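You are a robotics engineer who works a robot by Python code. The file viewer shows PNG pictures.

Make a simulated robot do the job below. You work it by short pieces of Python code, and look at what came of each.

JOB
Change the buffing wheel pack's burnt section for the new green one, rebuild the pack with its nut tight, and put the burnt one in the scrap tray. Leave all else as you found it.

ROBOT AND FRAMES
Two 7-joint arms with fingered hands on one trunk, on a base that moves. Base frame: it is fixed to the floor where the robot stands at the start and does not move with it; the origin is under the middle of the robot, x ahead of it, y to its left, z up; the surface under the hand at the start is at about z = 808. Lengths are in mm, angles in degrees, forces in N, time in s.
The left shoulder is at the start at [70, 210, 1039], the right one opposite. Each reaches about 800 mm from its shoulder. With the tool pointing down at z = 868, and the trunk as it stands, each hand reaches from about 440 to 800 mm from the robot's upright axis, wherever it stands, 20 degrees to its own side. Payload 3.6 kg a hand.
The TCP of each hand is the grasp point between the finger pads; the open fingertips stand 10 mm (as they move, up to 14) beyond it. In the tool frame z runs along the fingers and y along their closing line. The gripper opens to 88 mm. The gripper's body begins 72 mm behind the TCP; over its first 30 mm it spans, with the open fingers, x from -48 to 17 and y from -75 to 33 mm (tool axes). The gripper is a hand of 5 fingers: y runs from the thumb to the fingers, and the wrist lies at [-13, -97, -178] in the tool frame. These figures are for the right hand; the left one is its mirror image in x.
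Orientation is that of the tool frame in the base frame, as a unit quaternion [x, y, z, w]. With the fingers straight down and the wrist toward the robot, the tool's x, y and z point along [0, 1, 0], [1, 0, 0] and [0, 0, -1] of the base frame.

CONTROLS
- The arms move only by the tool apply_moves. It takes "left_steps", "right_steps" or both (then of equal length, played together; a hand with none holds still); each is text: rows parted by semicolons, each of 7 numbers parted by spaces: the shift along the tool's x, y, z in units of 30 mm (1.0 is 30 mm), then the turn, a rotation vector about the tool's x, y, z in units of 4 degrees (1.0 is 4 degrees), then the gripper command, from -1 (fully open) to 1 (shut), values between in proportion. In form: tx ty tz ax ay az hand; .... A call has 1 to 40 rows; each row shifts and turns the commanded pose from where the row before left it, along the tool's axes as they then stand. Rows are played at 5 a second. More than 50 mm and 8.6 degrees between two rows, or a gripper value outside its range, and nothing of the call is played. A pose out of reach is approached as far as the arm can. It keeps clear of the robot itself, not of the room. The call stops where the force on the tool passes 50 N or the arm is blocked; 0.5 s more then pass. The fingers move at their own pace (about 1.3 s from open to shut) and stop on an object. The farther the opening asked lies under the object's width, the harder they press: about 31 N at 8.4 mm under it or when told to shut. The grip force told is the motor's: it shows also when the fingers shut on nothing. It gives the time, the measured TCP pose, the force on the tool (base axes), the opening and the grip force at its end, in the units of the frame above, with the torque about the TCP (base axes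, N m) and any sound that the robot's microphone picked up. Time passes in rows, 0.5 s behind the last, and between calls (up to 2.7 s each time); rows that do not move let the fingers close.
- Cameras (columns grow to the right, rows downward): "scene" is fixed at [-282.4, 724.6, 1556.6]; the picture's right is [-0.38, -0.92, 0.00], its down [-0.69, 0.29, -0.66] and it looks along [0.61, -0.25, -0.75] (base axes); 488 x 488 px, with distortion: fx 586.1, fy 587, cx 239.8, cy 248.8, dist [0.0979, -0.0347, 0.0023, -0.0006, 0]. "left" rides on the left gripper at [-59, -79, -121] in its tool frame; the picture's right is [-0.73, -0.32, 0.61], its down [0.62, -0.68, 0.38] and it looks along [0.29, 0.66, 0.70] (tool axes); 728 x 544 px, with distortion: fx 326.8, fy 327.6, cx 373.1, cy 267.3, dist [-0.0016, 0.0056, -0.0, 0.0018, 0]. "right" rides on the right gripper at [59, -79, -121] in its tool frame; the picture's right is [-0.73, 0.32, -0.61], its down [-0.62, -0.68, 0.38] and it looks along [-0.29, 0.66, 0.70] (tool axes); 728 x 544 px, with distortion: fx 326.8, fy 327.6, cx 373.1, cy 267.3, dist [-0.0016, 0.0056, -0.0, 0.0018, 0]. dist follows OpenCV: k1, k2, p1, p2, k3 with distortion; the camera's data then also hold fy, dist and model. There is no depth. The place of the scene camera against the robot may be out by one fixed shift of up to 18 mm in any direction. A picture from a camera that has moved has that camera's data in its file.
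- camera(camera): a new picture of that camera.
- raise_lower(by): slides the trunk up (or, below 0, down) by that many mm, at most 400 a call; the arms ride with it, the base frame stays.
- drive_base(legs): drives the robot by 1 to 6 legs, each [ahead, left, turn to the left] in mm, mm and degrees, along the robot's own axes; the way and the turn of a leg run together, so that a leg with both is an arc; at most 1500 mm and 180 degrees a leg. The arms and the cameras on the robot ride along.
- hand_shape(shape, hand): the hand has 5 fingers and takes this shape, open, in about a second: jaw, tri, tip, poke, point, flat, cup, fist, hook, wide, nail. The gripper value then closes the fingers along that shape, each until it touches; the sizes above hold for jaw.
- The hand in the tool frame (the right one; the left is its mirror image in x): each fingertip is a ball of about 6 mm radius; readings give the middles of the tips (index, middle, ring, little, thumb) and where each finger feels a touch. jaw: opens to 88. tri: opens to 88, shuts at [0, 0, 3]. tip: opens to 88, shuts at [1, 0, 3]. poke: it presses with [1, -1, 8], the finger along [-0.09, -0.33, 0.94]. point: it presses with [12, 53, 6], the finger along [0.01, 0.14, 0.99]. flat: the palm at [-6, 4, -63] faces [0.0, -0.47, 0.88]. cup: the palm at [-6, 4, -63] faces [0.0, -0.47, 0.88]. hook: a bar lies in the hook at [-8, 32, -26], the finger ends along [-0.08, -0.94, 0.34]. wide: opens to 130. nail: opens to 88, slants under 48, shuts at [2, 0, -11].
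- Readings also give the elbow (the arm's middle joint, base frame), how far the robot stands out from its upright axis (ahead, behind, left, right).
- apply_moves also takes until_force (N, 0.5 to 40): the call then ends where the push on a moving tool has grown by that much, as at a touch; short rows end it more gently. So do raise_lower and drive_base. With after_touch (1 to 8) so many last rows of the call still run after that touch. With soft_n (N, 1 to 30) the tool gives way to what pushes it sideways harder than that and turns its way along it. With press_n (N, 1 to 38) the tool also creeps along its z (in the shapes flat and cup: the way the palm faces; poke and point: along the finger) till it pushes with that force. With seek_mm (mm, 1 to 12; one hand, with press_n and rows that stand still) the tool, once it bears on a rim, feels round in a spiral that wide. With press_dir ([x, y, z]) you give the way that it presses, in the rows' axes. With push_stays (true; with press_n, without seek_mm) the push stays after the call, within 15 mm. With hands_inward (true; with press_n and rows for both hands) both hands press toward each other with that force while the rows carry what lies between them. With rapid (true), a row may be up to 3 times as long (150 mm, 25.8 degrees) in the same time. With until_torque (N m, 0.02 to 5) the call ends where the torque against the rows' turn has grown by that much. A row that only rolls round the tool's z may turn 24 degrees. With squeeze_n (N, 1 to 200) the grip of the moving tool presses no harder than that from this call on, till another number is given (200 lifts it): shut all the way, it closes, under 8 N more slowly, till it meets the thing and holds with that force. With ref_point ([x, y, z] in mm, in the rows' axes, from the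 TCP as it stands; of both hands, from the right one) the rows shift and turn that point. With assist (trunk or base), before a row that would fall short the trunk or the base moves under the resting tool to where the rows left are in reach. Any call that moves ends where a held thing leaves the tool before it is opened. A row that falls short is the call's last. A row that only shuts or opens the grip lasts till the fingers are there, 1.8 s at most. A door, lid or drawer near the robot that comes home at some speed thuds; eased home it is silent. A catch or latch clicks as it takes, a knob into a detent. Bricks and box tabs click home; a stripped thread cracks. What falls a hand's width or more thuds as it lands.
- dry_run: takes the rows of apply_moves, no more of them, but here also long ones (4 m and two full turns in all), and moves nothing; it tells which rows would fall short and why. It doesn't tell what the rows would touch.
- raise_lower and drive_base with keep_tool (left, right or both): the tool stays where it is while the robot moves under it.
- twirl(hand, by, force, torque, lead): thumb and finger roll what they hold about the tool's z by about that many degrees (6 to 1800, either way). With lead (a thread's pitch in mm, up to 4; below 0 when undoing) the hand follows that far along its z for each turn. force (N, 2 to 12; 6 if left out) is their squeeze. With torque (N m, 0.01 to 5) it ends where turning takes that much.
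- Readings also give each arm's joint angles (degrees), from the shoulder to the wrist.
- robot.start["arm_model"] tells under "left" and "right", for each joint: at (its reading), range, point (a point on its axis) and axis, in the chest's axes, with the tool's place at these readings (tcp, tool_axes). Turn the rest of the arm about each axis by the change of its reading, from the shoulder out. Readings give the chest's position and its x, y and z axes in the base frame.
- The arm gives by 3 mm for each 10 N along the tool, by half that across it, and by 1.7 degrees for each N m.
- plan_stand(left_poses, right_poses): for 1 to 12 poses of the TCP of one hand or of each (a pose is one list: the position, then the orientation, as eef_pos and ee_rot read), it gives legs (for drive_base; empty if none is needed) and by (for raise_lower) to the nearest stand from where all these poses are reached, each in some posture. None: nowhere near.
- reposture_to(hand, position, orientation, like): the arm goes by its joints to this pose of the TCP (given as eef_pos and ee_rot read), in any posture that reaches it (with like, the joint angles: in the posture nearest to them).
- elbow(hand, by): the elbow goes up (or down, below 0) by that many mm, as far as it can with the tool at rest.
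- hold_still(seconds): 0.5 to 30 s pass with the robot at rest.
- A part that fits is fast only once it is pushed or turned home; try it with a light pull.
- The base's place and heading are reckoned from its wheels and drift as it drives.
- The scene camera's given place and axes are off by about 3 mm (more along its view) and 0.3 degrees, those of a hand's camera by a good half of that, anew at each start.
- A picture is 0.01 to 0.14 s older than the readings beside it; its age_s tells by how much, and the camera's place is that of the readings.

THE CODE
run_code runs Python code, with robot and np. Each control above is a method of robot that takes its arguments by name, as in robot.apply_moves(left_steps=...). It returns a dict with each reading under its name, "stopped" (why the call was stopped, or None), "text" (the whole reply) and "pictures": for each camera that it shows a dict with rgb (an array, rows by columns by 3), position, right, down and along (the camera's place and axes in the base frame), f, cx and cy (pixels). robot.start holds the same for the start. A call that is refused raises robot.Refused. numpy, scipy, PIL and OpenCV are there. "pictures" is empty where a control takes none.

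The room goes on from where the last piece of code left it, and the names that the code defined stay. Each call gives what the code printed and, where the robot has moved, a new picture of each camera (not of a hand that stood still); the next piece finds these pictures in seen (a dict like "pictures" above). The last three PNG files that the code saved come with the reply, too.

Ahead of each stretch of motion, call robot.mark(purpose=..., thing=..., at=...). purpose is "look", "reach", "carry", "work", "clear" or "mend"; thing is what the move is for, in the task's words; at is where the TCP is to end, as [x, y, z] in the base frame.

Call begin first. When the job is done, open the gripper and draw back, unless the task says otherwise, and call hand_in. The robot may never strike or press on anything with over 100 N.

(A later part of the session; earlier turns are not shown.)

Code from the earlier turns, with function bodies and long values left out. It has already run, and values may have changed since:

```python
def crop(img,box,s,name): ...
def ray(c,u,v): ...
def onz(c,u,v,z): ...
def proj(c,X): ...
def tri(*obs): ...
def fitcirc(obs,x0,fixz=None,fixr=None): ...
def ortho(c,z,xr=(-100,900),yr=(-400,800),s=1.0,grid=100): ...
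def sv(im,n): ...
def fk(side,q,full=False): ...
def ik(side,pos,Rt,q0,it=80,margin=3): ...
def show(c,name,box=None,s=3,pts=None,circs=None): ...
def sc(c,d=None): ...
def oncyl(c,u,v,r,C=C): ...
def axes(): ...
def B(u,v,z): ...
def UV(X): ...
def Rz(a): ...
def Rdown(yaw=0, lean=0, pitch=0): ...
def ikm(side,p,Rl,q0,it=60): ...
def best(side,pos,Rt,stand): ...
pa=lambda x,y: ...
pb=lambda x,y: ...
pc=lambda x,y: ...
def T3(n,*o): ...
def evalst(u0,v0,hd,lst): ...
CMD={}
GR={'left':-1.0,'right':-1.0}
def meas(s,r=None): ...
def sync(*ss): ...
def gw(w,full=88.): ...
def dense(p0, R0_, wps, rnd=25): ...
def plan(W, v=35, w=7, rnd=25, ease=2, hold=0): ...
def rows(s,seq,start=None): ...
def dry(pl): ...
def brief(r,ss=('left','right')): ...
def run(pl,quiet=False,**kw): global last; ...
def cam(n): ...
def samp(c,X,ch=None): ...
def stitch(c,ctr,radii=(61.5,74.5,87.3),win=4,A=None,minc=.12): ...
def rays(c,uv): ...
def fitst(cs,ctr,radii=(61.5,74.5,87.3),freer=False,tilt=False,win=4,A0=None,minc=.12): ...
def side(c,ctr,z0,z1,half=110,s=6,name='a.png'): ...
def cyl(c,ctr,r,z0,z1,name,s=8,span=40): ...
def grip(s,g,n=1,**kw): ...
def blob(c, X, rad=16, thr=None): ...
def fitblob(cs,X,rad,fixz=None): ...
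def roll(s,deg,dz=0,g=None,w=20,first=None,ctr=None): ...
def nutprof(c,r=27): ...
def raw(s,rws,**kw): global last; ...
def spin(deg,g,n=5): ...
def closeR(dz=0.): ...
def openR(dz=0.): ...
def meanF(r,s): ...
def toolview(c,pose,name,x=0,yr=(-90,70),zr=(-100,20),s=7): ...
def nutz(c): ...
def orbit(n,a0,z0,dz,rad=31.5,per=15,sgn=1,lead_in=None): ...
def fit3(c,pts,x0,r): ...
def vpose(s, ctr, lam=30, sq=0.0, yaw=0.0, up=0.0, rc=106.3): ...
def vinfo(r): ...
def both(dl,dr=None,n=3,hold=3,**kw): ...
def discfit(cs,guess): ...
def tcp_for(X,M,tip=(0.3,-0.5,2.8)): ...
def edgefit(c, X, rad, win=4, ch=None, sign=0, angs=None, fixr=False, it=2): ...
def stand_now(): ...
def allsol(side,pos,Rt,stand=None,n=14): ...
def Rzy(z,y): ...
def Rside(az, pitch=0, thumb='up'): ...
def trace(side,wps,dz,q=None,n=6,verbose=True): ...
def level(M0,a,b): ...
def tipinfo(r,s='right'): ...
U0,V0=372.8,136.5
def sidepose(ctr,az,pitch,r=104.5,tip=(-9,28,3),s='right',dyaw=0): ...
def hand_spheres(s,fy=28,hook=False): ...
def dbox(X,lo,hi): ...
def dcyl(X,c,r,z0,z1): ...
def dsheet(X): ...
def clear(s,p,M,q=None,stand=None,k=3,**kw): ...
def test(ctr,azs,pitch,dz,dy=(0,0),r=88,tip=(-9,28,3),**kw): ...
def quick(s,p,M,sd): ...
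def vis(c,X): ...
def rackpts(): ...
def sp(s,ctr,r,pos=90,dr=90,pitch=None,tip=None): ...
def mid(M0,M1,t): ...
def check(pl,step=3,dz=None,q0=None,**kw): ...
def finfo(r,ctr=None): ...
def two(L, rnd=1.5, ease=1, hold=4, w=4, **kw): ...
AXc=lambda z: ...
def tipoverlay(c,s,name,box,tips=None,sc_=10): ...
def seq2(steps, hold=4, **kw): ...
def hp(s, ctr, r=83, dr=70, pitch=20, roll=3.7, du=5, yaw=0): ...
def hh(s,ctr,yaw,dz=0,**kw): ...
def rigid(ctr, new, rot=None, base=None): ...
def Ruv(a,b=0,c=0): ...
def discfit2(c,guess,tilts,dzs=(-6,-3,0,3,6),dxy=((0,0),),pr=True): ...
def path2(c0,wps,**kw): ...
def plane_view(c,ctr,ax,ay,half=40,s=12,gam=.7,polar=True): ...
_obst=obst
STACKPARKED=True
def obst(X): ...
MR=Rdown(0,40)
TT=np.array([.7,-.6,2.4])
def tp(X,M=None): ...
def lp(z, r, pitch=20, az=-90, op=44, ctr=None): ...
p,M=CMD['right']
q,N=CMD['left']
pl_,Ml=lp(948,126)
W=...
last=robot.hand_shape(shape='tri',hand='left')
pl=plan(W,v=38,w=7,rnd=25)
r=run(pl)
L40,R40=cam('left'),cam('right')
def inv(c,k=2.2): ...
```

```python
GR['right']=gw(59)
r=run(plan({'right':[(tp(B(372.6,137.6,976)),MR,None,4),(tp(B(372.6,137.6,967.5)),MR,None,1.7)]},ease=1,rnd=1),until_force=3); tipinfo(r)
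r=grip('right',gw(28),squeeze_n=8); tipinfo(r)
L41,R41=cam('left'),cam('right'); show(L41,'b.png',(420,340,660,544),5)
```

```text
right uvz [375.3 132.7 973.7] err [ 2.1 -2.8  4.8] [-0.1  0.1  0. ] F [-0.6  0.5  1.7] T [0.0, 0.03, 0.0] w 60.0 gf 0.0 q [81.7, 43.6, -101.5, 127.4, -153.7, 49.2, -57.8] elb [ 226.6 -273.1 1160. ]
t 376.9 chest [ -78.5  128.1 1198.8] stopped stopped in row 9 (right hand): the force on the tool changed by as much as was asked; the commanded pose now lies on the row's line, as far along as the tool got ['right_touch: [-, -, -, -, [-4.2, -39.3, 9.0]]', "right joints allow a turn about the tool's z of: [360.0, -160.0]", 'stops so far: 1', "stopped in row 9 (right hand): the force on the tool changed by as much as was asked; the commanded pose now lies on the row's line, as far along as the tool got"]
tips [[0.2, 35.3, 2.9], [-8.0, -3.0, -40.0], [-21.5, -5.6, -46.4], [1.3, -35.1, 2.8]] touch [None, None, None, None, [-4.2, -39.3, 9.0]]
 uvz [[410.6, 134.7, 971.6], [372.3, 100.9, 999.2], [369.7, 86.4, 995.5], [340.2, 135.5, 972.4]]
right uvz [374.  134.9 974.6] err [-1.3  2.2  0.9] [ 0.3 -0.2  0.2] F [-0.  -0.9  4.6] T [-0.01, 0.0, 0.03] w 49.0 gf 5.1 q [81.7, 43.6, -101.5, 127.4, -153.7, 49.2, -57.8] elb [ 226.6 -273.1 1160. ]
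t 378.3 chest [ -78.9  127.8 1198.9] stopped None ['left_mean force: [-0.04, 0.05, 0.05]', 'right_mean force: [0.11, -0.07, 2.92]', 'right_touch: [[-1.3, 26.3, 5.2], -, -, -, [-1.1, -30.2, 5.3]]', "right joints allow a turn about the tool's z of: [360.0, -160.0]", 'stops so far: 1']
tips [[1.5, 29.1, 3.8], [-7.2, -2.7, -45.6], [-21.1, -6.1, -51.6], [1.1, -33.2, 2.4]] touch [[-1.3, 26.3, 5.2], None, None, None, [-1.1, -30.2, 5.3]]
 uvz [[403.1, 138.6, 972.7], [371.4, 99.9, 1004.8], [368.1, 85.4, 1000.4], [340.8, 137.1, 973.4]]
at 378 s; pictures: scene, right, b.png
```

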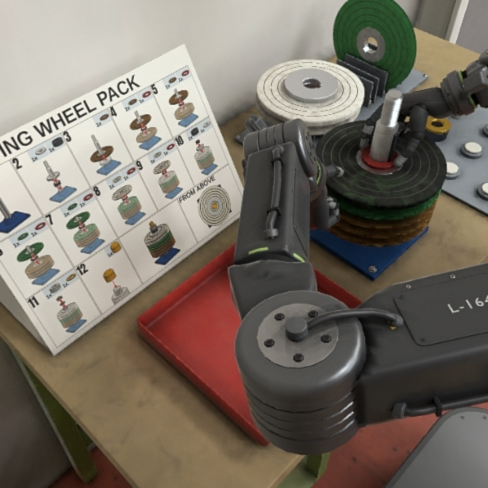

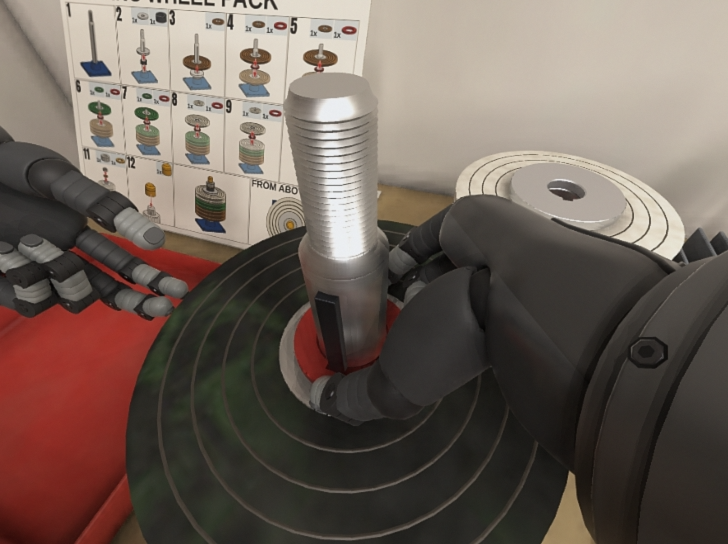

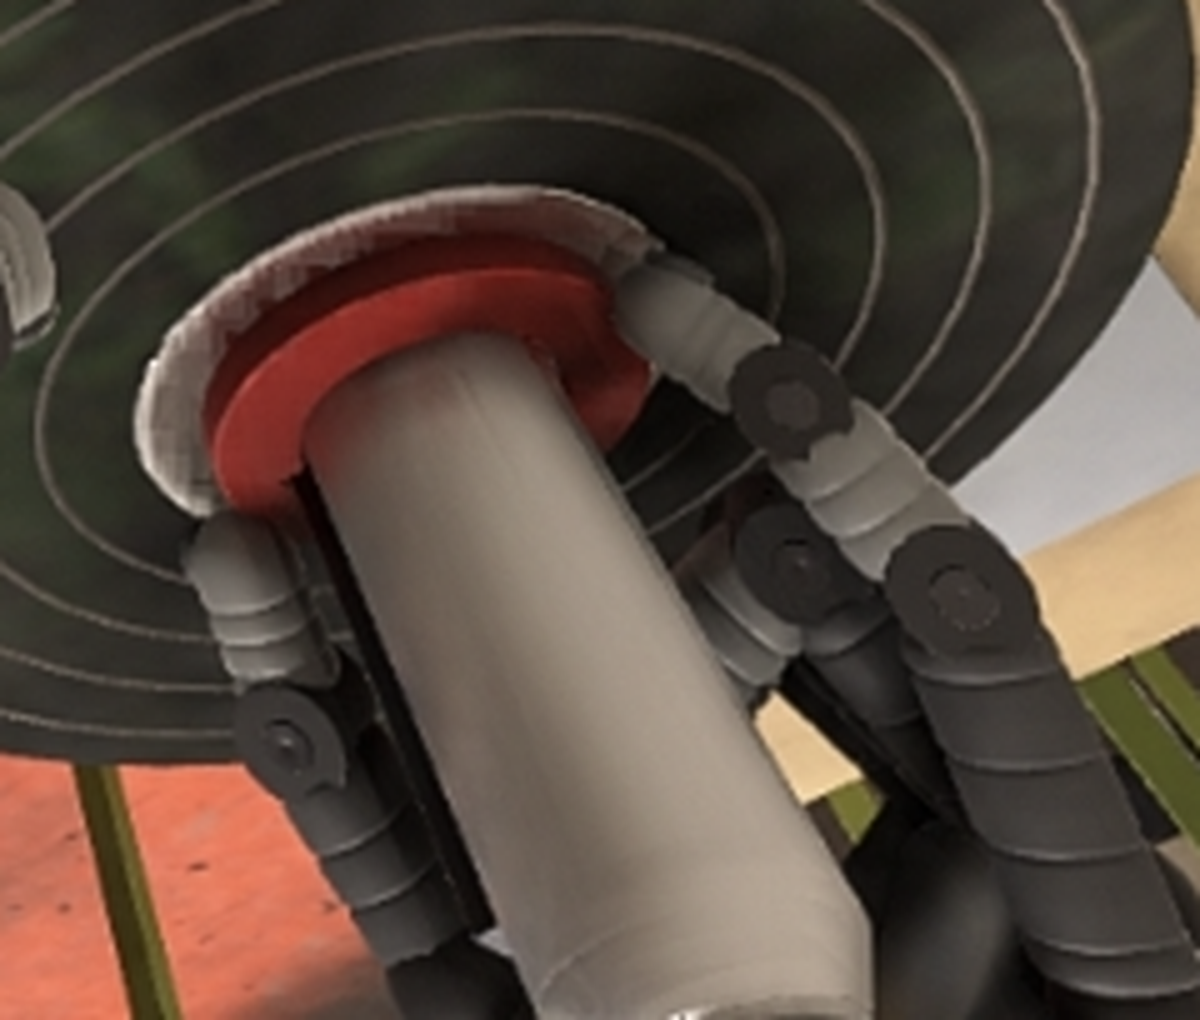

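```python
sync('right'); RING0=meas('right'); p,M=CMD['right']
robot.mark(purpose="carry",thing="red spacer ring",at=tp(B(349,-88,822)).round().tolist())
r=run(plan({'right':[(p+B(-.5,0,14),M,None,3)]},ease=1,hold=1)); tipinfo(r)
L41=cam('left'); show(L41,'b.png',(420,340,660,544),5)
```

```text
right uvz [373.5 135.5 986.3] err [ 0.   0.6 -2.3] [-0.   0.1 -0.2] F [ 1.3 -0.3 -0.7] T [-0.01, 0.0, 0.05] w 38.4 gf 3.7 q [83.5, 43.7, -100.8, 128.5, -151.2, 50.2, -58.4] elb [ 228.7 -272.7 1165.6]
t 379.9 chest [ -78.3  127.8 1198.8] stopped None ['right_touch: [[-4.0, 25.1, 8.4], -, -, -, [-4.7, -29.7, 9.1]]', "right joints allow a turn about the tool's z of: [360.0, -160.0]", 'stops so far: 1']
tips [[0.7, 24.3, 3.7], [-8.1, -3.6, -47.7], [-20.7, -3.4, -54.0], [-0.2, -28.8, 2.4]] touch [[-4.0, 25.1, 8.4], None, None, None, [-4.7, -29.7, 9.1]]
 uvz [[397.8, 138.5, 984.0], [369.9, 98.6, 1017.5], [370.2, 84.9, 1014.2], [344.7, 136.9, 984.3]]
at 380 s; pictures: scene, right, b.png
```

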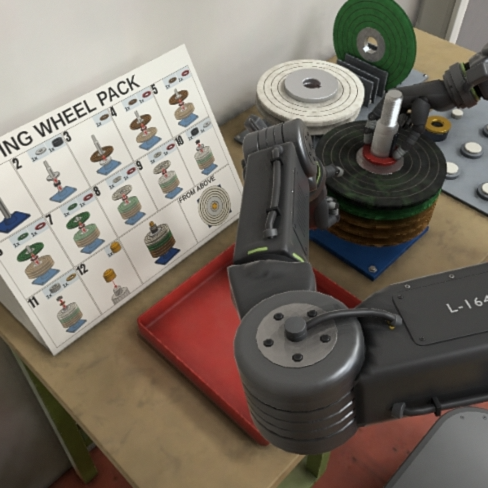

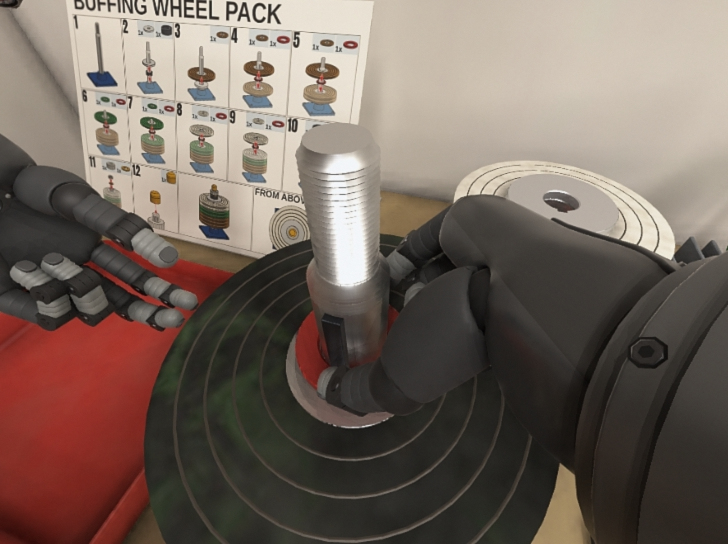

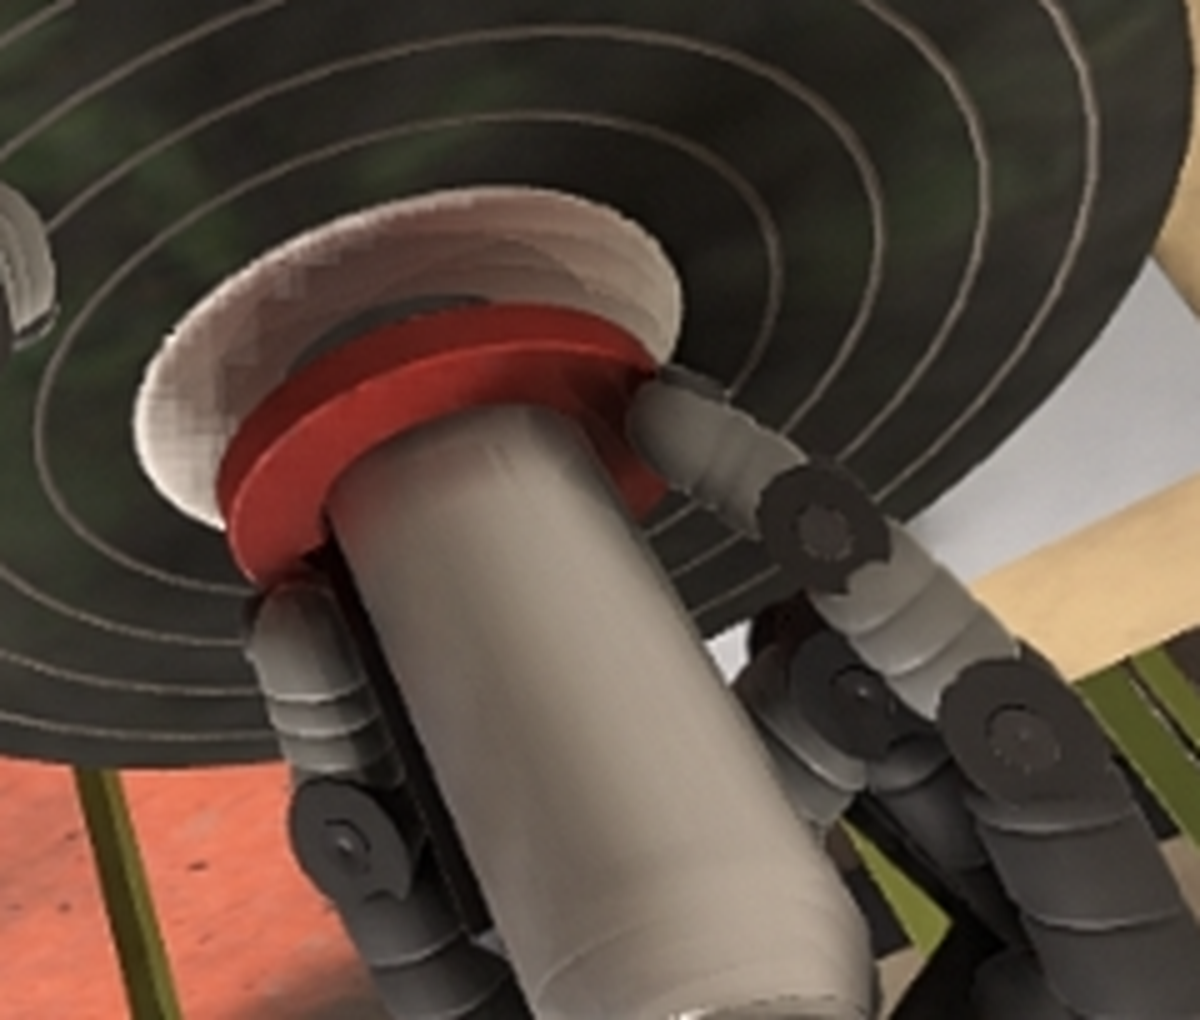

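```python
sync(); p,M=CMD['right']; q,N=CMD['left']
robot.mark(purpose="mend",thing="red spacer ring",at=lp(997,33,pitch=10,op=20)[0].round().tolist())
CA=B(373,138.5,0)
a1=lp(990,124,pitch=14,op=20,ctr=CA); a2=lp(997,90,pitch=10,op=20,ctr=CA); a3=lp(997,44,pitch=10,op=20,ctr=CA)
W={'right':[(p+[0,0,11],M,None,3),(p+[0,0,19],M,None,3),(p+[0,0,22],M,None,3)],'left':[(*a1,gw(20),16),(*a2,None,16),(*a3,None,14)]}
pl=plan(W,rnd=8,w=4,ease=1,hold=1); print(len(pl['left']))
for w in pl['left'][1::2]: print(UV(w[0]).round(),clear('left',w[0],w[1],fy=17))
r=run(pl)
for s in('left','right'): tipinfo(r,s)
```

```text
12
[374. 258. 987.] [('pack', 'thumb', 35), ('spindle', 'thumb', 91), ('tray', 'mid', 133)]
[ 373.  260. 1003.] [('pack', 'little', 47), ('spindle', 'thumb', 94), ('tray', 'mid', 147)]
[ 373.  243. 1010.] [('pack', 'little', 37), ('spindle', 'thumb', 77), ('tray', 'mid', 153)]
[ 373.  216. 1013.] [('pack', 'mid', 26), ('spindle', 'thumb', 51), ('tray', 'mid', 160)]
[ 373.  189. 1013.] [('pack', 'mid', 23), ('spindle', 'thumb', 24), ('tray', 'knuckle', 167)]
[ 373.  183. 1013.] [('spindle', 'thumb', 18), ('pack', 'mid', 23), ('tray', 'knuckle', 168)]
right uvz [ 374.5  135.1 1009.1] err [ 0.9 -0.4  0.8] [ 0.  -0.   0.1] F [-0.1 -0.8 -0.8] T [0.0, -0.02, -0.01] w 39.1 gf 3.7 q [86.4, 44.1, -99.5, 129.5, -146.7, 51.1, -59.6] elb [ 227.9 -274.7 1183.6]
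left uvz [ 374.4  183.3 1013.4] err [1.4 0.6 0.1] [ 0.2  0.1 -0.2] F [-0.6 -0.3  0.7] T [0.01, -0.0, -0.02] w 20.0 gf 0.2 q [74.2, 55.1, -81.9, 113.9, 106.2, -54.1, 139.0] elb [ 178.2  574.  1148.1]
t 382.6 chest [ -78.4  127.6 1198.9] stopped None ['right_touch: [[-4.0, 24.9, 8.8], -, -, -, [-3.7, -31.2, 9.1]]', "left joints allow a turn about the tool's z of: [200.0, -70.0]", "right joints allow a turn about the tool's z of: [360.0, -160.0]", 'stops so far: 1']
tips [[-7.4, 15.4, 3.5], [8.1, 16.2, 2.7], [20.7, -6.7, -47.1], [-0.7, -18.0, 2.1]] touch None
 uvz [[381.7, 182.5, 997.6], [366.3, 183.5, 997.0], [353.9, 228.5, 1028.4], [375.1, 178.0, 1030.7]]
tips [[0.2, 24.3, 3.2], [-8.1, -2.6, -46.2], [-21.1, -5.1, -51.6], [-0.2, -28.8, 2.4]] touch [[-4.0, 24.9, 8.8], None, None, None, [-3.7, -31.2, 9.1]]
 uvz [[398.8, 137.4, 1006.8], [371.9, 99.1, 1039.2], [369.4, 85.7, 1034.9], [345.7, 136.4, 1007.1]]
at 383 s; pictures: scene, right, left
```

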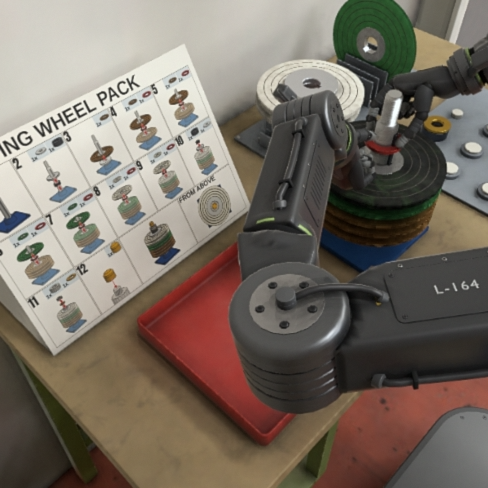

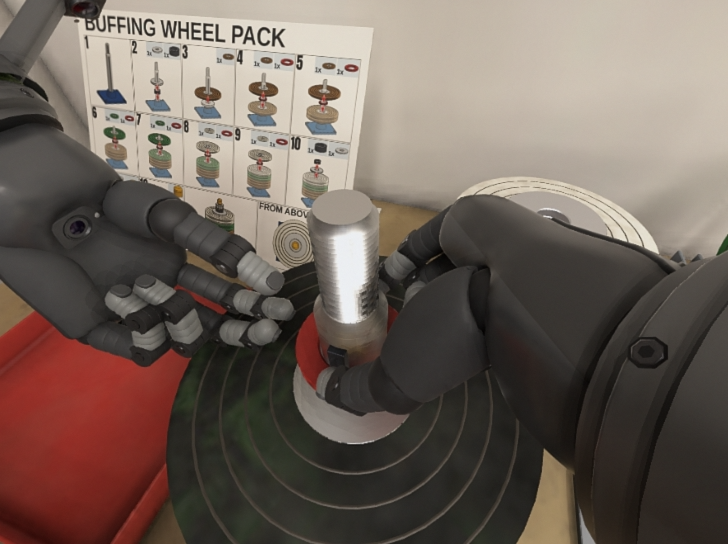

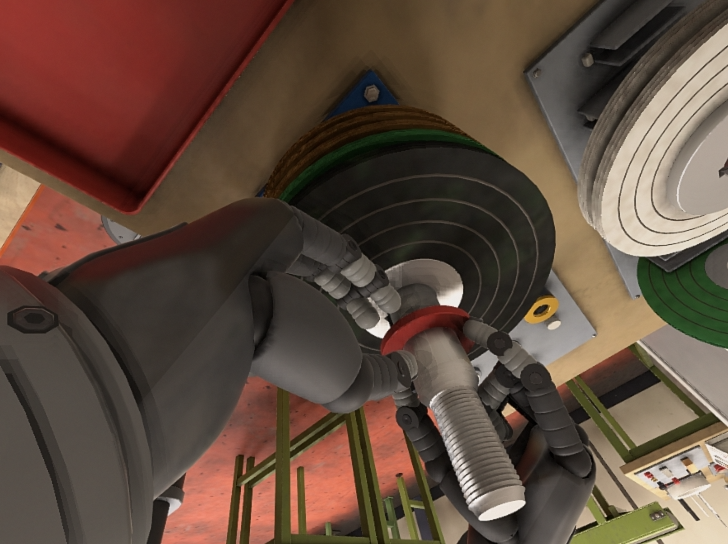

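```python
L42,R42=cam('left'),cam('right'); sync()
X,A=discfit2(inv(L42,3),B(374,138,964),[(0,0)],dzs=(-2,0,2)); X2,A2=discfit2(inv(R42),B(374,138,964),[(0,0)],dzs=(-2,0,2))
show(L42,'b.png',(350,270,510,400),7,circs=[(*X[:2],1001,26.5),(*X[:2],996,26.5)]); show(R42,'a.png',(210,270,420,420),5,circs=[(*X2[:2],1001,26.5)],pts=np.array(meas('left')[0]+np.array(last['left_fingertips'])[[0,1,4]]@meas('left')[1].T))
```

```text
ctr [373.9 137.5 963.9] tilt(u,v) [-0.2  0.2] 0.08 [124]
ctr [372.6 139.4 964.7] tilt(u,v) [-0.7  0. ] 0.07 [119]
at 383 s; pictures: b.png, a.png
```

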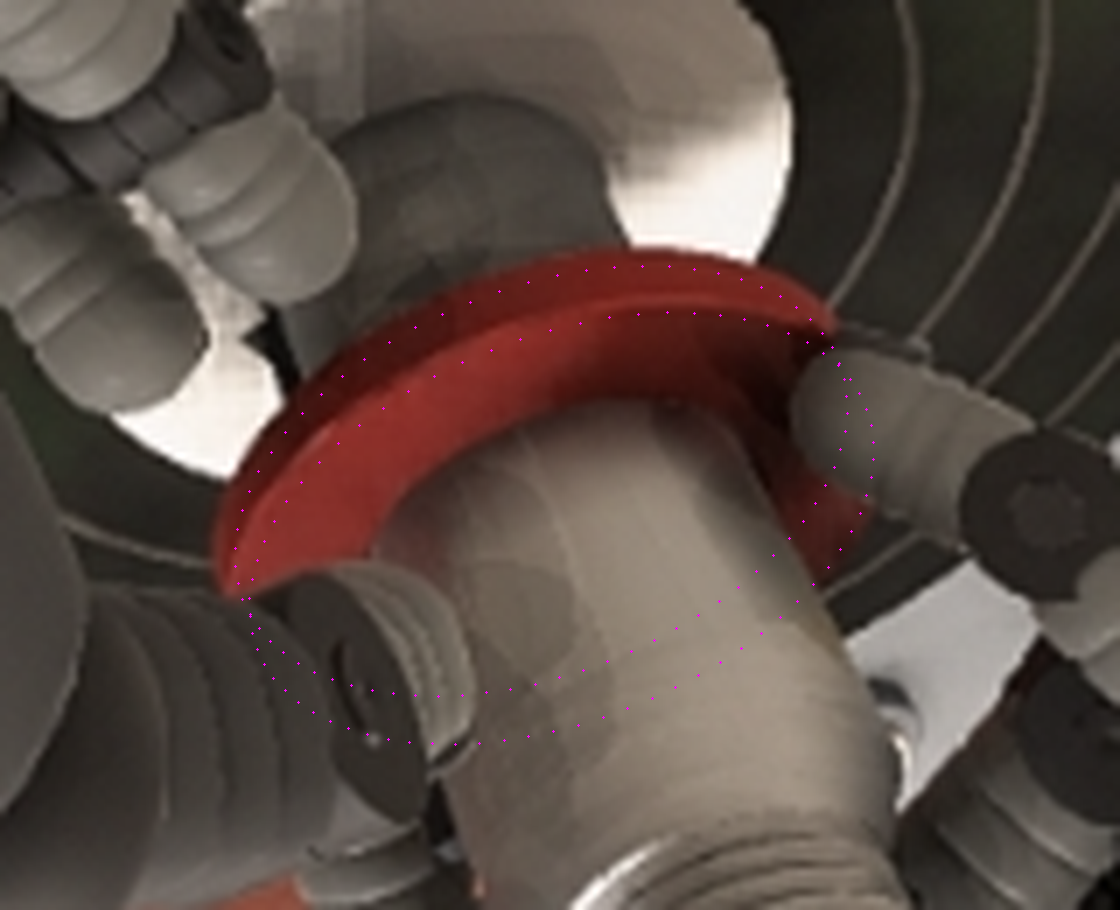

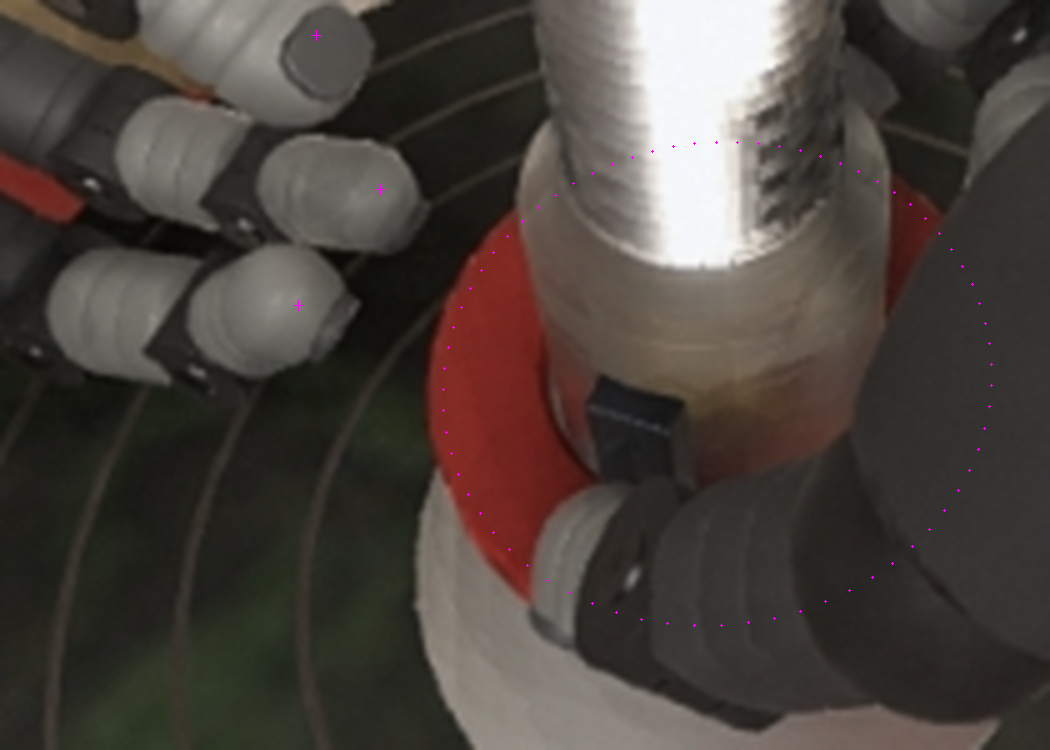

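```python
q,N=CMD['left']
r=run(plan({'left':[(q+B(-.5,-9,-.5),N,None,4),(q+B(-.5,-17,-.5),N,None,1.5)]},ease=1,rnd=1),until_force=3); tipinfo(r,'left')
L43=cam('left'); show(L43,'b.png',(350,250,510,380),7)
```

```text
left uvz [ 373.8  170.3 1012. ] err [-0.1  4.  -0.9] [-0.  0.  0.] F [-0.   1.5  0. ] T [0.03, -0.01, 0.02] w 20.1 gf 0.1 q [74.4, 53.4, -82.1, 114.1, 104.7, -53.6, 141.3] elb [ 184.9  570.2 1148. ]
t 384.5 chest [ -78.3  128.  1198.9] stopped stopped in row 7 (left hand): the force on the tool changed by as much as was asked; the commanded pose now lies on the row's line, as far along as the tool got ['left_touch: [-, [3.9, 14.0, 9.9], -, -, -]', 'right_touch: [[-4.0, 24.5, 9.5], -, -, -, [-4.3, -30.7, 9.0]]', "left joints allow a turn about the tool's z of: [210.0, -80.0]", 'stops so far: 1', "stopped in row 7 (left hand): the force on the tool changed by as much as was asked; the commanded pose now lies on the row's line, as far along as the tool got"]
tips [[-7.4, 15.4, 3.5], [8.1, 16.2, 2.7], [20.7, -6.7, -47.1], [-0.7, -18.0, 2.1]] touch [None, [3.9, 14.0, 9.9], None, None, None]
 uvz [[381.1, 169.6, 996.2], [365.6, 170.5, 995.6], [353.3, 215.6, 1027.0], [374.5, 165.0, 1029.3]]
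at 385 s; pictures: scene, left, b.png
```

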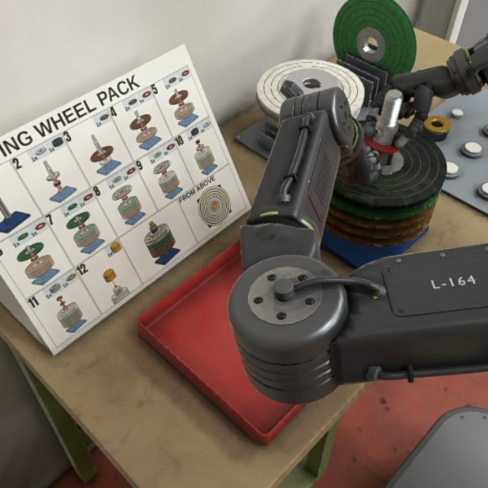

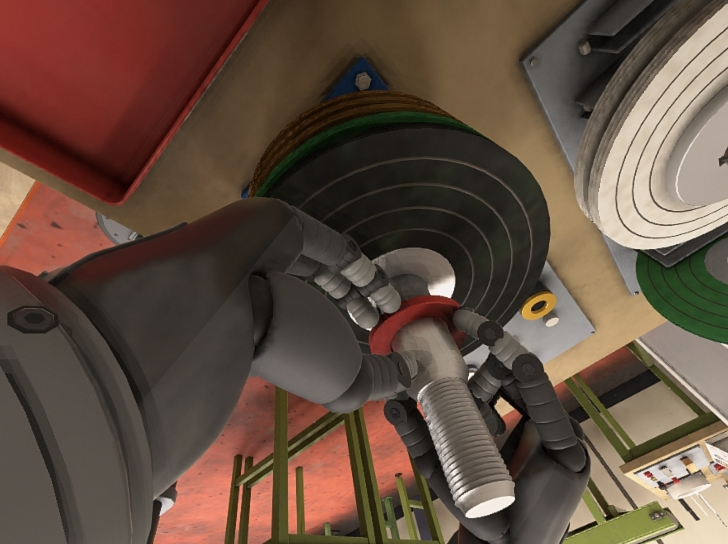

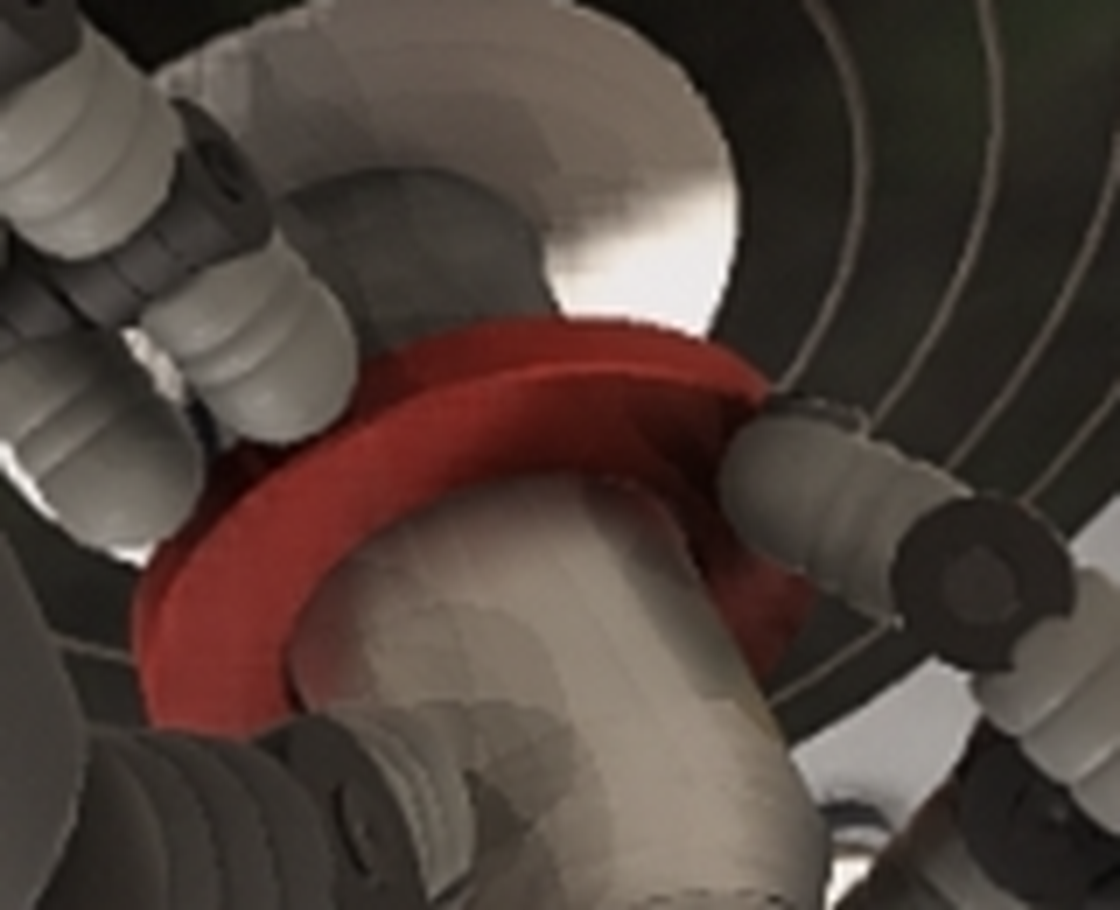

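```python
sync(); q,N=CMD['left']; p,M=CMD['right']
qq=q+B(0,-1.6,.6)
pl={'left':[(qq,N,GR['left'])]*5,'right':[(p,M,GR['right'])]*2+[(p,M,gw(58))]*3}
r=run(pl,quiet=True); print(meanF(r,'left'),r['left_touch'],r['right_grip_width'])
L43=cam('left'); show(L43,'b.png',(350,250,510,380),7)
X,A=discfit2(inv(L43,3),B(374,138,964),[(0,0)],dzs=(-2,0,2)); show(L43,'b.png',(350,250,510,380),7,circs=[(*X[:2],1000.5,27.5),(*X[:2],995,27.5)])
```

```text
[-0.3  2.9  0. ] [None, [3.7, 14.1, 9.2], None, None, None] 58.2
ctr [374.2 137.3 963.3] tilt(u,v) [-0.2  0.3] 0.07 [118]
at 387 s; pictures: scene, right, b.png
```

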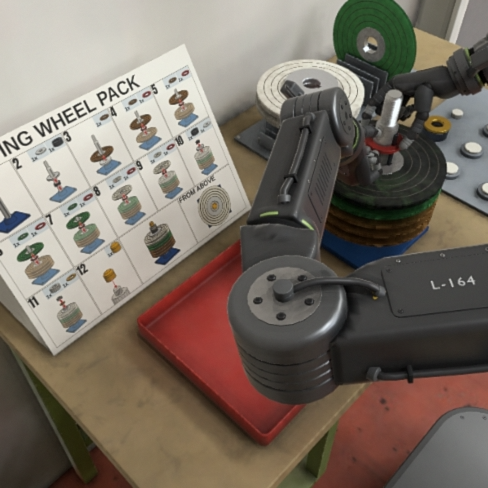

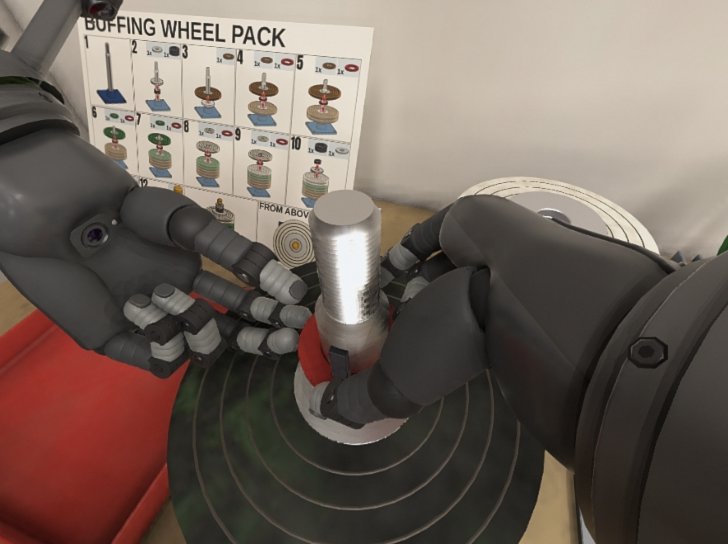

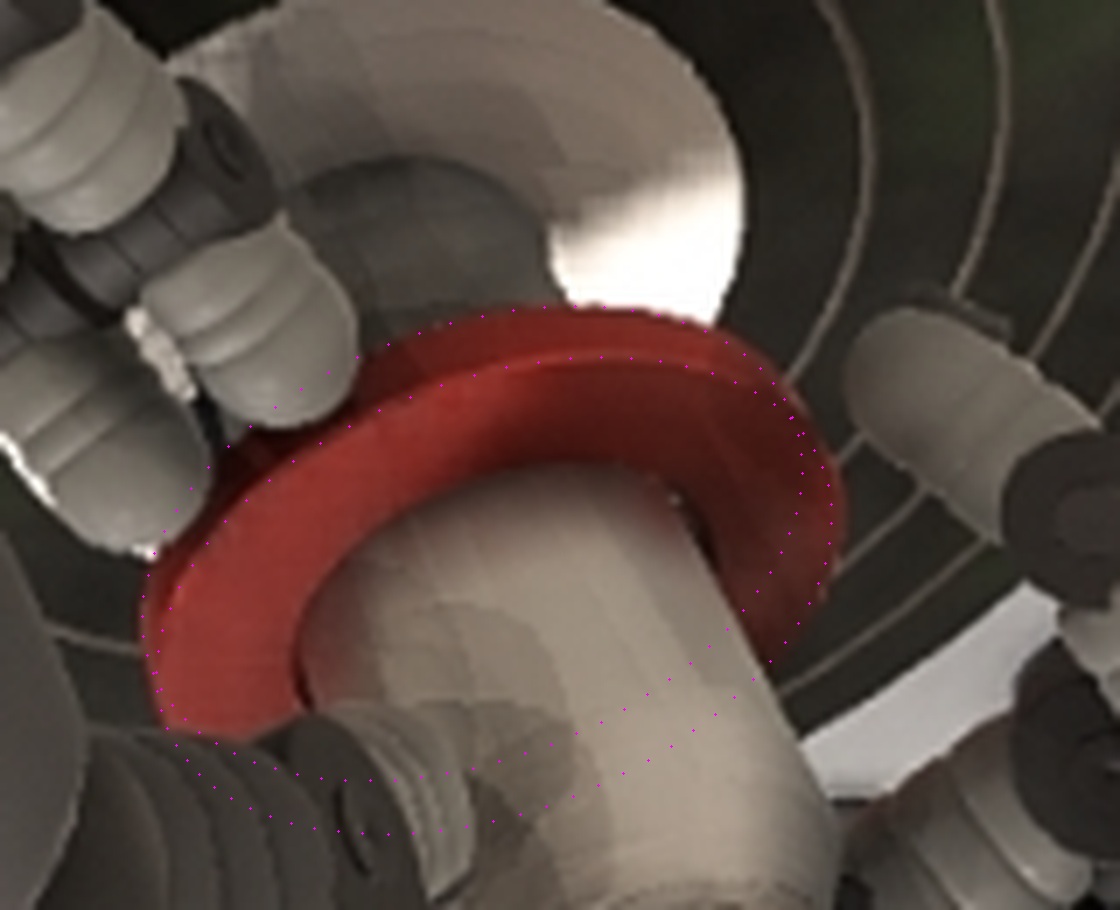

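```python
sync('right'); p,M=CMD['right']; GR['right']=gw(62)
r=run(plan({'right':[(p+B(-1.6,1,-10.6),M,None,3.5)]},ease=1,hold=1)); tipinfo(r)
t=UV(meas('right')[0]+np.array(r['right_fingertips'])[[0,4]]@meas('right')[1].T).mean(0); print(t)
e=np.array([372.2,138,996.7])-t
if np.abs(e).max()>1.3:
    sync('right'); r=run({'right':[(CMD['right'][0]+B(*e),M,GR['right'])]*2})
r=grip('right',gw(34),squeeze_n=8); tipinfo(r)
L43=cam('left'); show(L43,'b.png',(350,250,510,380),7)
```

```text
right uvz [374.5 135.5 998.6] err [ 1.6 -1.1  0.2] [0. 0. 0.] F [-0.6 -0.2 -0.1] T [0.01, 0.03, -0.01] w 63.2 gf 0.1 q [84.8, 43.8, -99.8, 129.1, -148.9, 51.0, -59.0] elb [ 228.1 -274.  1173.7]
t 389.7 chest [ -78.5  128.4 1198.9] stopped None ['left_touch: [[-7.8, 16.0, 10.9], [3.6, 14.3, 9.2], -, -, -]', "right joints allow a turn about the tool's z of: [360.0, -160.0]", 'stops so far: 1']
tips [[-0.3, 37.2, 2.4], [-7.6, -3.6, -39.3], [-21.2, -5.5, -45.9], [0.5, -37.7, 3.5]] touch None
 uvz [[411.7, 136.9, 996.6], [370.9, 104.4, 1023.7], [369.0, 89.7, 1020.0], [336.8, 138.1, 996.2]]
[374.3 137.5 996.4]
right uvz [372.5 136.4 999.2] err [0.1 0.4 0.3] [0. 0. 0.] F [-0.5 -0.1  0.4] T [0.01, 0.02, 0.0] w 63.2 gf 0.1 q [84.7, 43.9, -99.7, 129.6, -149.1, 51.4, -58.8] elb [ 228.1 -274.  1173.7]
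t 390.4 chest [ -78.4  128.  1198.9] stopped None ['left_touch: [[-8.2, 15.2, 9.0], [3.4, 13.9, 8.1], -, -, -]', "right joints allow a turn about the tool's z of: [360.0, -160.0]", 'stops so far: 1']
right uvz [372.8 137.  997.5] err [ 0.3  1.  -1.4] [0. 0. 0.] F [ 1.3  0.2 -0.3] T [-0.01, 0.01, 0.0] w 50.6 gf 8.2 q [84.6, 43.8, -99.8, 129.5, -149.2, 51.3, -58.8] elb [ 228.1 -274.  1173.7]
t 392.0 chest [ -77.7  128.5 1199.8] stopped None ['left_mean force: [-1.16, 1.96, 0.12]', 'left_touch: [[-4.6, 16.6, 9.1], [4.0, 13.7, 8.3], -, -, -]', 'right_mean force: [0.71, 0.47, 0.21]', 'right_touch: [[-0.3, 28.2, 3.0], -, -, -, [0.5, -28.1, 2.0]]', "right joints allow a turn about the tool's z of: [360.0, -160.0]", 'stops so far: 1']
tips [[0.5, 30.6, 3.4], [-7.9, -2.7, -44.7], [-20.5, -6.2, -50.6], [0.1, -32.3, 1.5]] touch [[-0.3, 28.2, 3.0], None, None, None, [0.5, -28.1, 2.0]]
 uvz [[403.4, 139.6, 995.3], [370.1, 102.2, 1026.6], [366.6, 88.7, 1023.0], [340.5, 138.0, 996.4]]
at 392 s; pictures: scene, right, b.png
```

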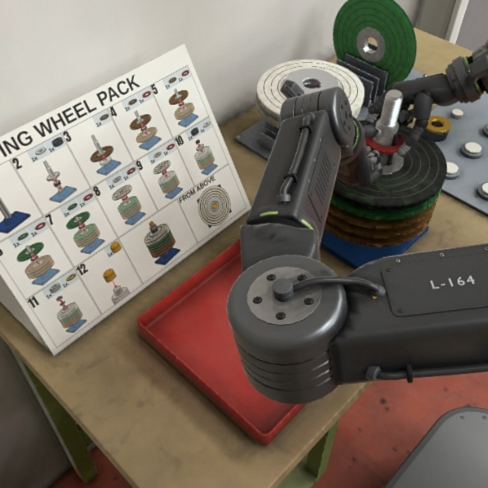

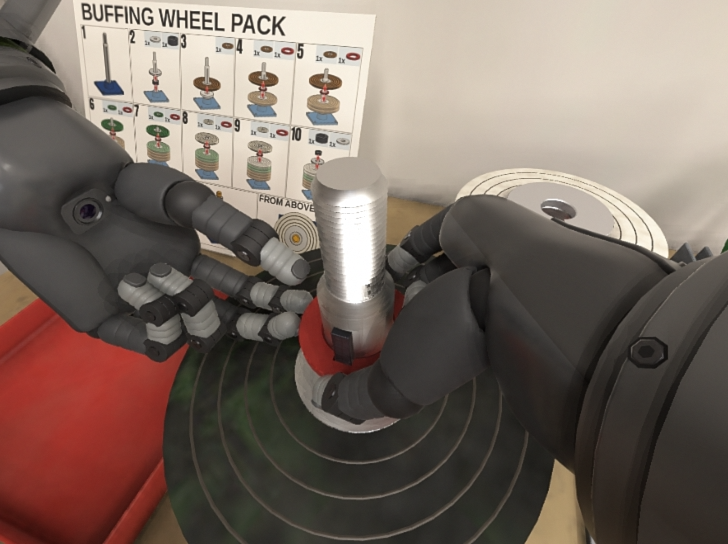

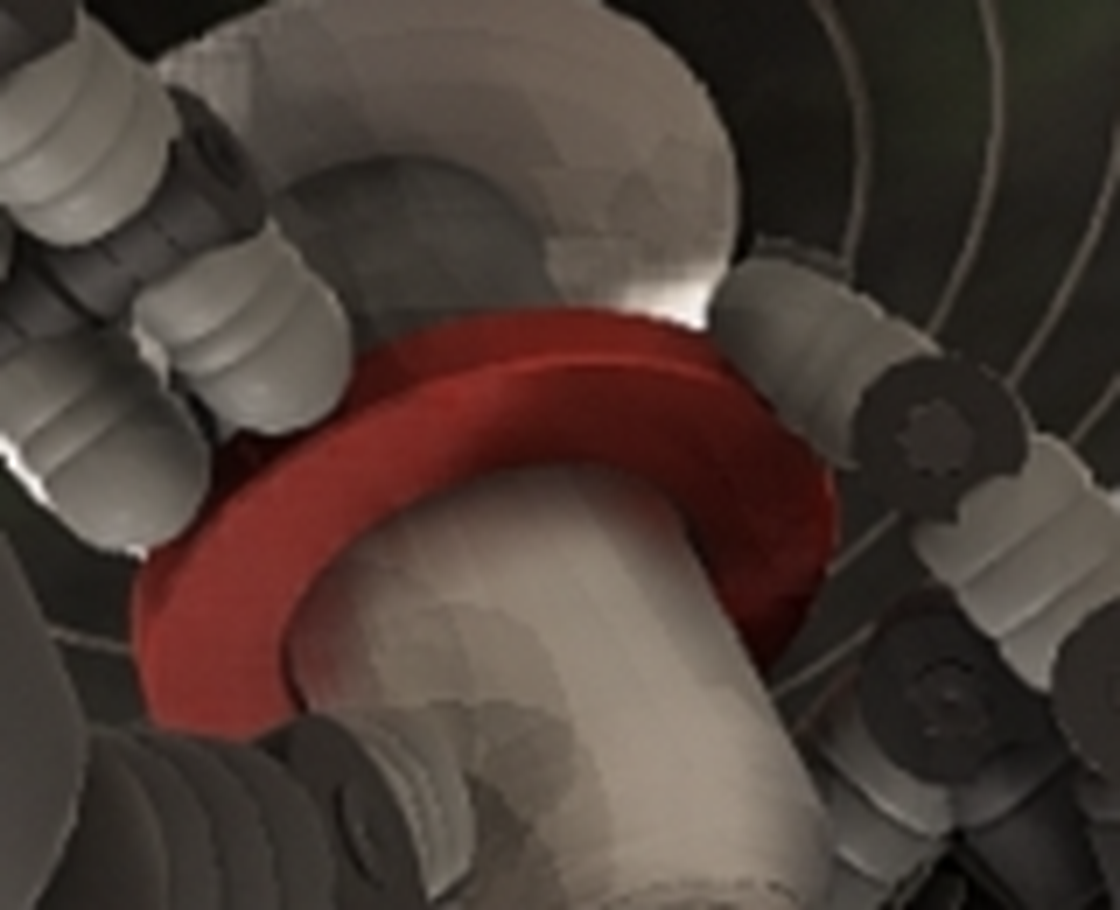

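```python
sync(); RING1=meas('right'); RP1=cam('right'); p,M=CMD['right']; q,N=CMD['left']
robot.mark(purpose="carry",thing="red spacer ring",at=tp(B(349,-88,816)).round().tolist())
p=p+B(.4,0,0)
W={'left':[(q+B(0,8,0),N,None,4),(*lp(998,85,pitch=12,op=20,ctr=CA),gw(40),14),(*lp(990,128,pitch=18,op=40,ctr=CA),None,16),(*lp(948,122,op=40,ctr=CA),None,16)],
   'right':[(p,M),(p+[0,0,24],M,None,5),(p+[0,0,55],M,None,10),(p+[0,0,100],M,None,12)]}
r=run(plan(W,rnd=6,w=4,ease=1,hold=1)); tipinfo(r)
```

```text
left uvz [375.3 254.4 973.5] err [ 2.3 -0.1  0. ] [ 0.   0.  -0.2] F [-0.1 -0.4  0.1] T [0.01, -0.03, 0.02] w 39.9 gf 0.1 q [73.9, 61.4, -83.9, 112.2, 103.1, -60.8, 133.5] elb [ 155.4  593.2 1158.9]
right uvz [ 372.3  135.1 1098.7] err [-0.9 -2.   1.2] [0. 0. 0.] F [-0.6 -0.5 -0.7] T [-0.01, -0.03, 0.0] w 51.2 gf 8.5 q [99.6, 44.6, -94.1, 131.2, -127.5, 54.6, -64.2] elb [ 222.8 -278.  1237.8]
t 396.0 chest [ -79.2  127.7 1199. ] stopped None ['right_touch: [[0.1, 27.3, 3.2], -, -, -, [-0.7, -27.7, 1.8]]', "left joints allow a turn about the tool's z of: [190.0, -70.0]", "right joints allow a turn about the tool's z of: [300.0, -170.0]", 'stops so far: 1']
tips [[0.5, 30.6, 3.4], [-8.5, -1.5, -49.6], [-21.2, -3.8, -55.5], [-1.4, -32.8, 2.8]] touch [[0.1, 27.3, 3.2], None, None, None, [-0.7, -27.7, 1.8]]
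 uvz [[402.9, 137.7, 1096.5], [370.8, 96.6, 1131.1], [368.5, 83.1, 1127.5], [339.5, 135.8, 1095.6]]
at 396 s; pictures: scene, right, left
```

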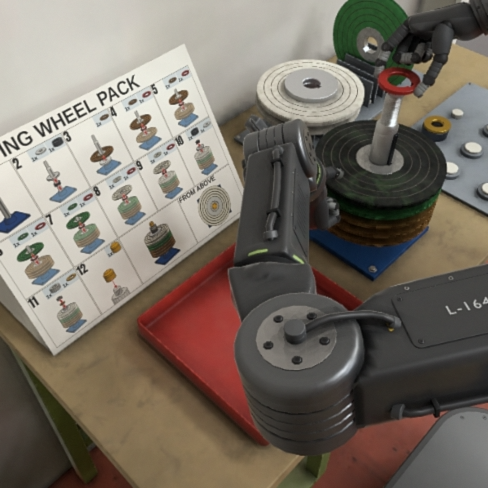

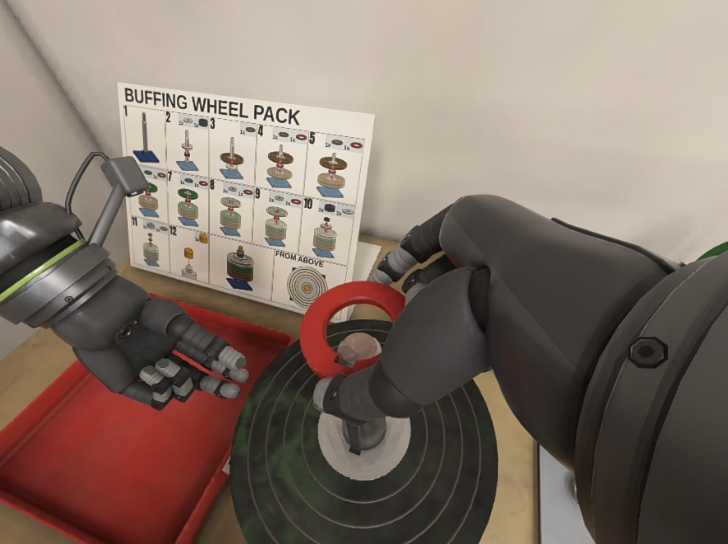

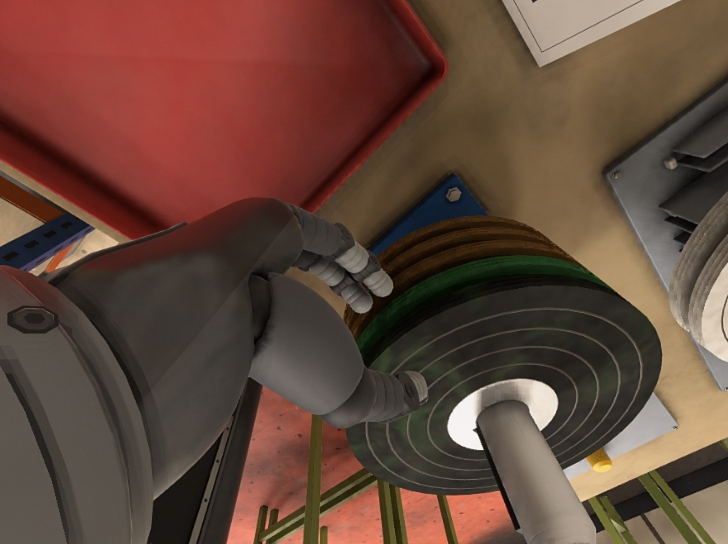

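```python
R44=seen['right']; RINGUP=meas('right'); sync('right')
pl=plan({'right':[(tp(B(368,50,1092)),MR),(tp(B(352,-70,985)),MR),(tp(B(349,-88,900)),MR),(tp(B(349,-88,840)),MR,None,16)]},v=36,rnd=35)
d=dry(pl)
if 'every row' in d['text']: r=run(pl); tipinfo(r)
R45=cam('right'); sync('right'); p,M=CMD['right']; c_=p+M@[1,1,2.4]
show(R45,'a.png',(260,240,460,480),5,circs=[(*(c_)[:2],c_[2]+3,28),(*c_[:2],c_[2]+3,16.7),(*B(349,-88,0)[:2],817.5,15)])
```

```text
{'right': 16} every row is in reach
right fingertips at the last pose, as now bent (base frame): [[384.0, 69.0, 839.0], [370.0, 19.0, 873.0], [373.0, 6.0, 870.0], [376.0, -4.0, 866.0], [326.0, 43.0, 838.0]]
right uvz [349.6 -89.7 841.3] err [ 0.   0.3 -0.1] [-0.1  0.3  0.2] F [0.6 0.9 0.6] T [-0.01, 0.02, 0.01] w 51.4 gf 7.6 q [48.6, 75.9, -89.8, 114.6, -154.2, 8.6, -86.6] elb [  68.1 -374.8 1129.7]
t 400.2 chest [ -80.2  126.6 1200.8] stopped None ['right_touch: [[0.1, 27.0, 2.9], -, -, -, [-0.9, -27.8, 1.8]]', "right joints allow a turn about the tool's z of: [190.0, -110.0]", 'stops so far: 1']
tips [[0.5, 30.6, 3.4], [-8.5, -1.5, -49.6], [-21.2, -3.8, -55.5], [0.2, -31.5, 3.3]] touch [[0.1, 27.0, 2.9], None, None, None, [-0.9, -27.8, 1.8]]
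 uvz [[380.2, -87.1, 838.9], [348.4, -128.1, 873.9], [346.1, -141.6, 870.3], [318.1, -87.6, 839.0]]
at 400 s; pictures: scene, right, a.png
```

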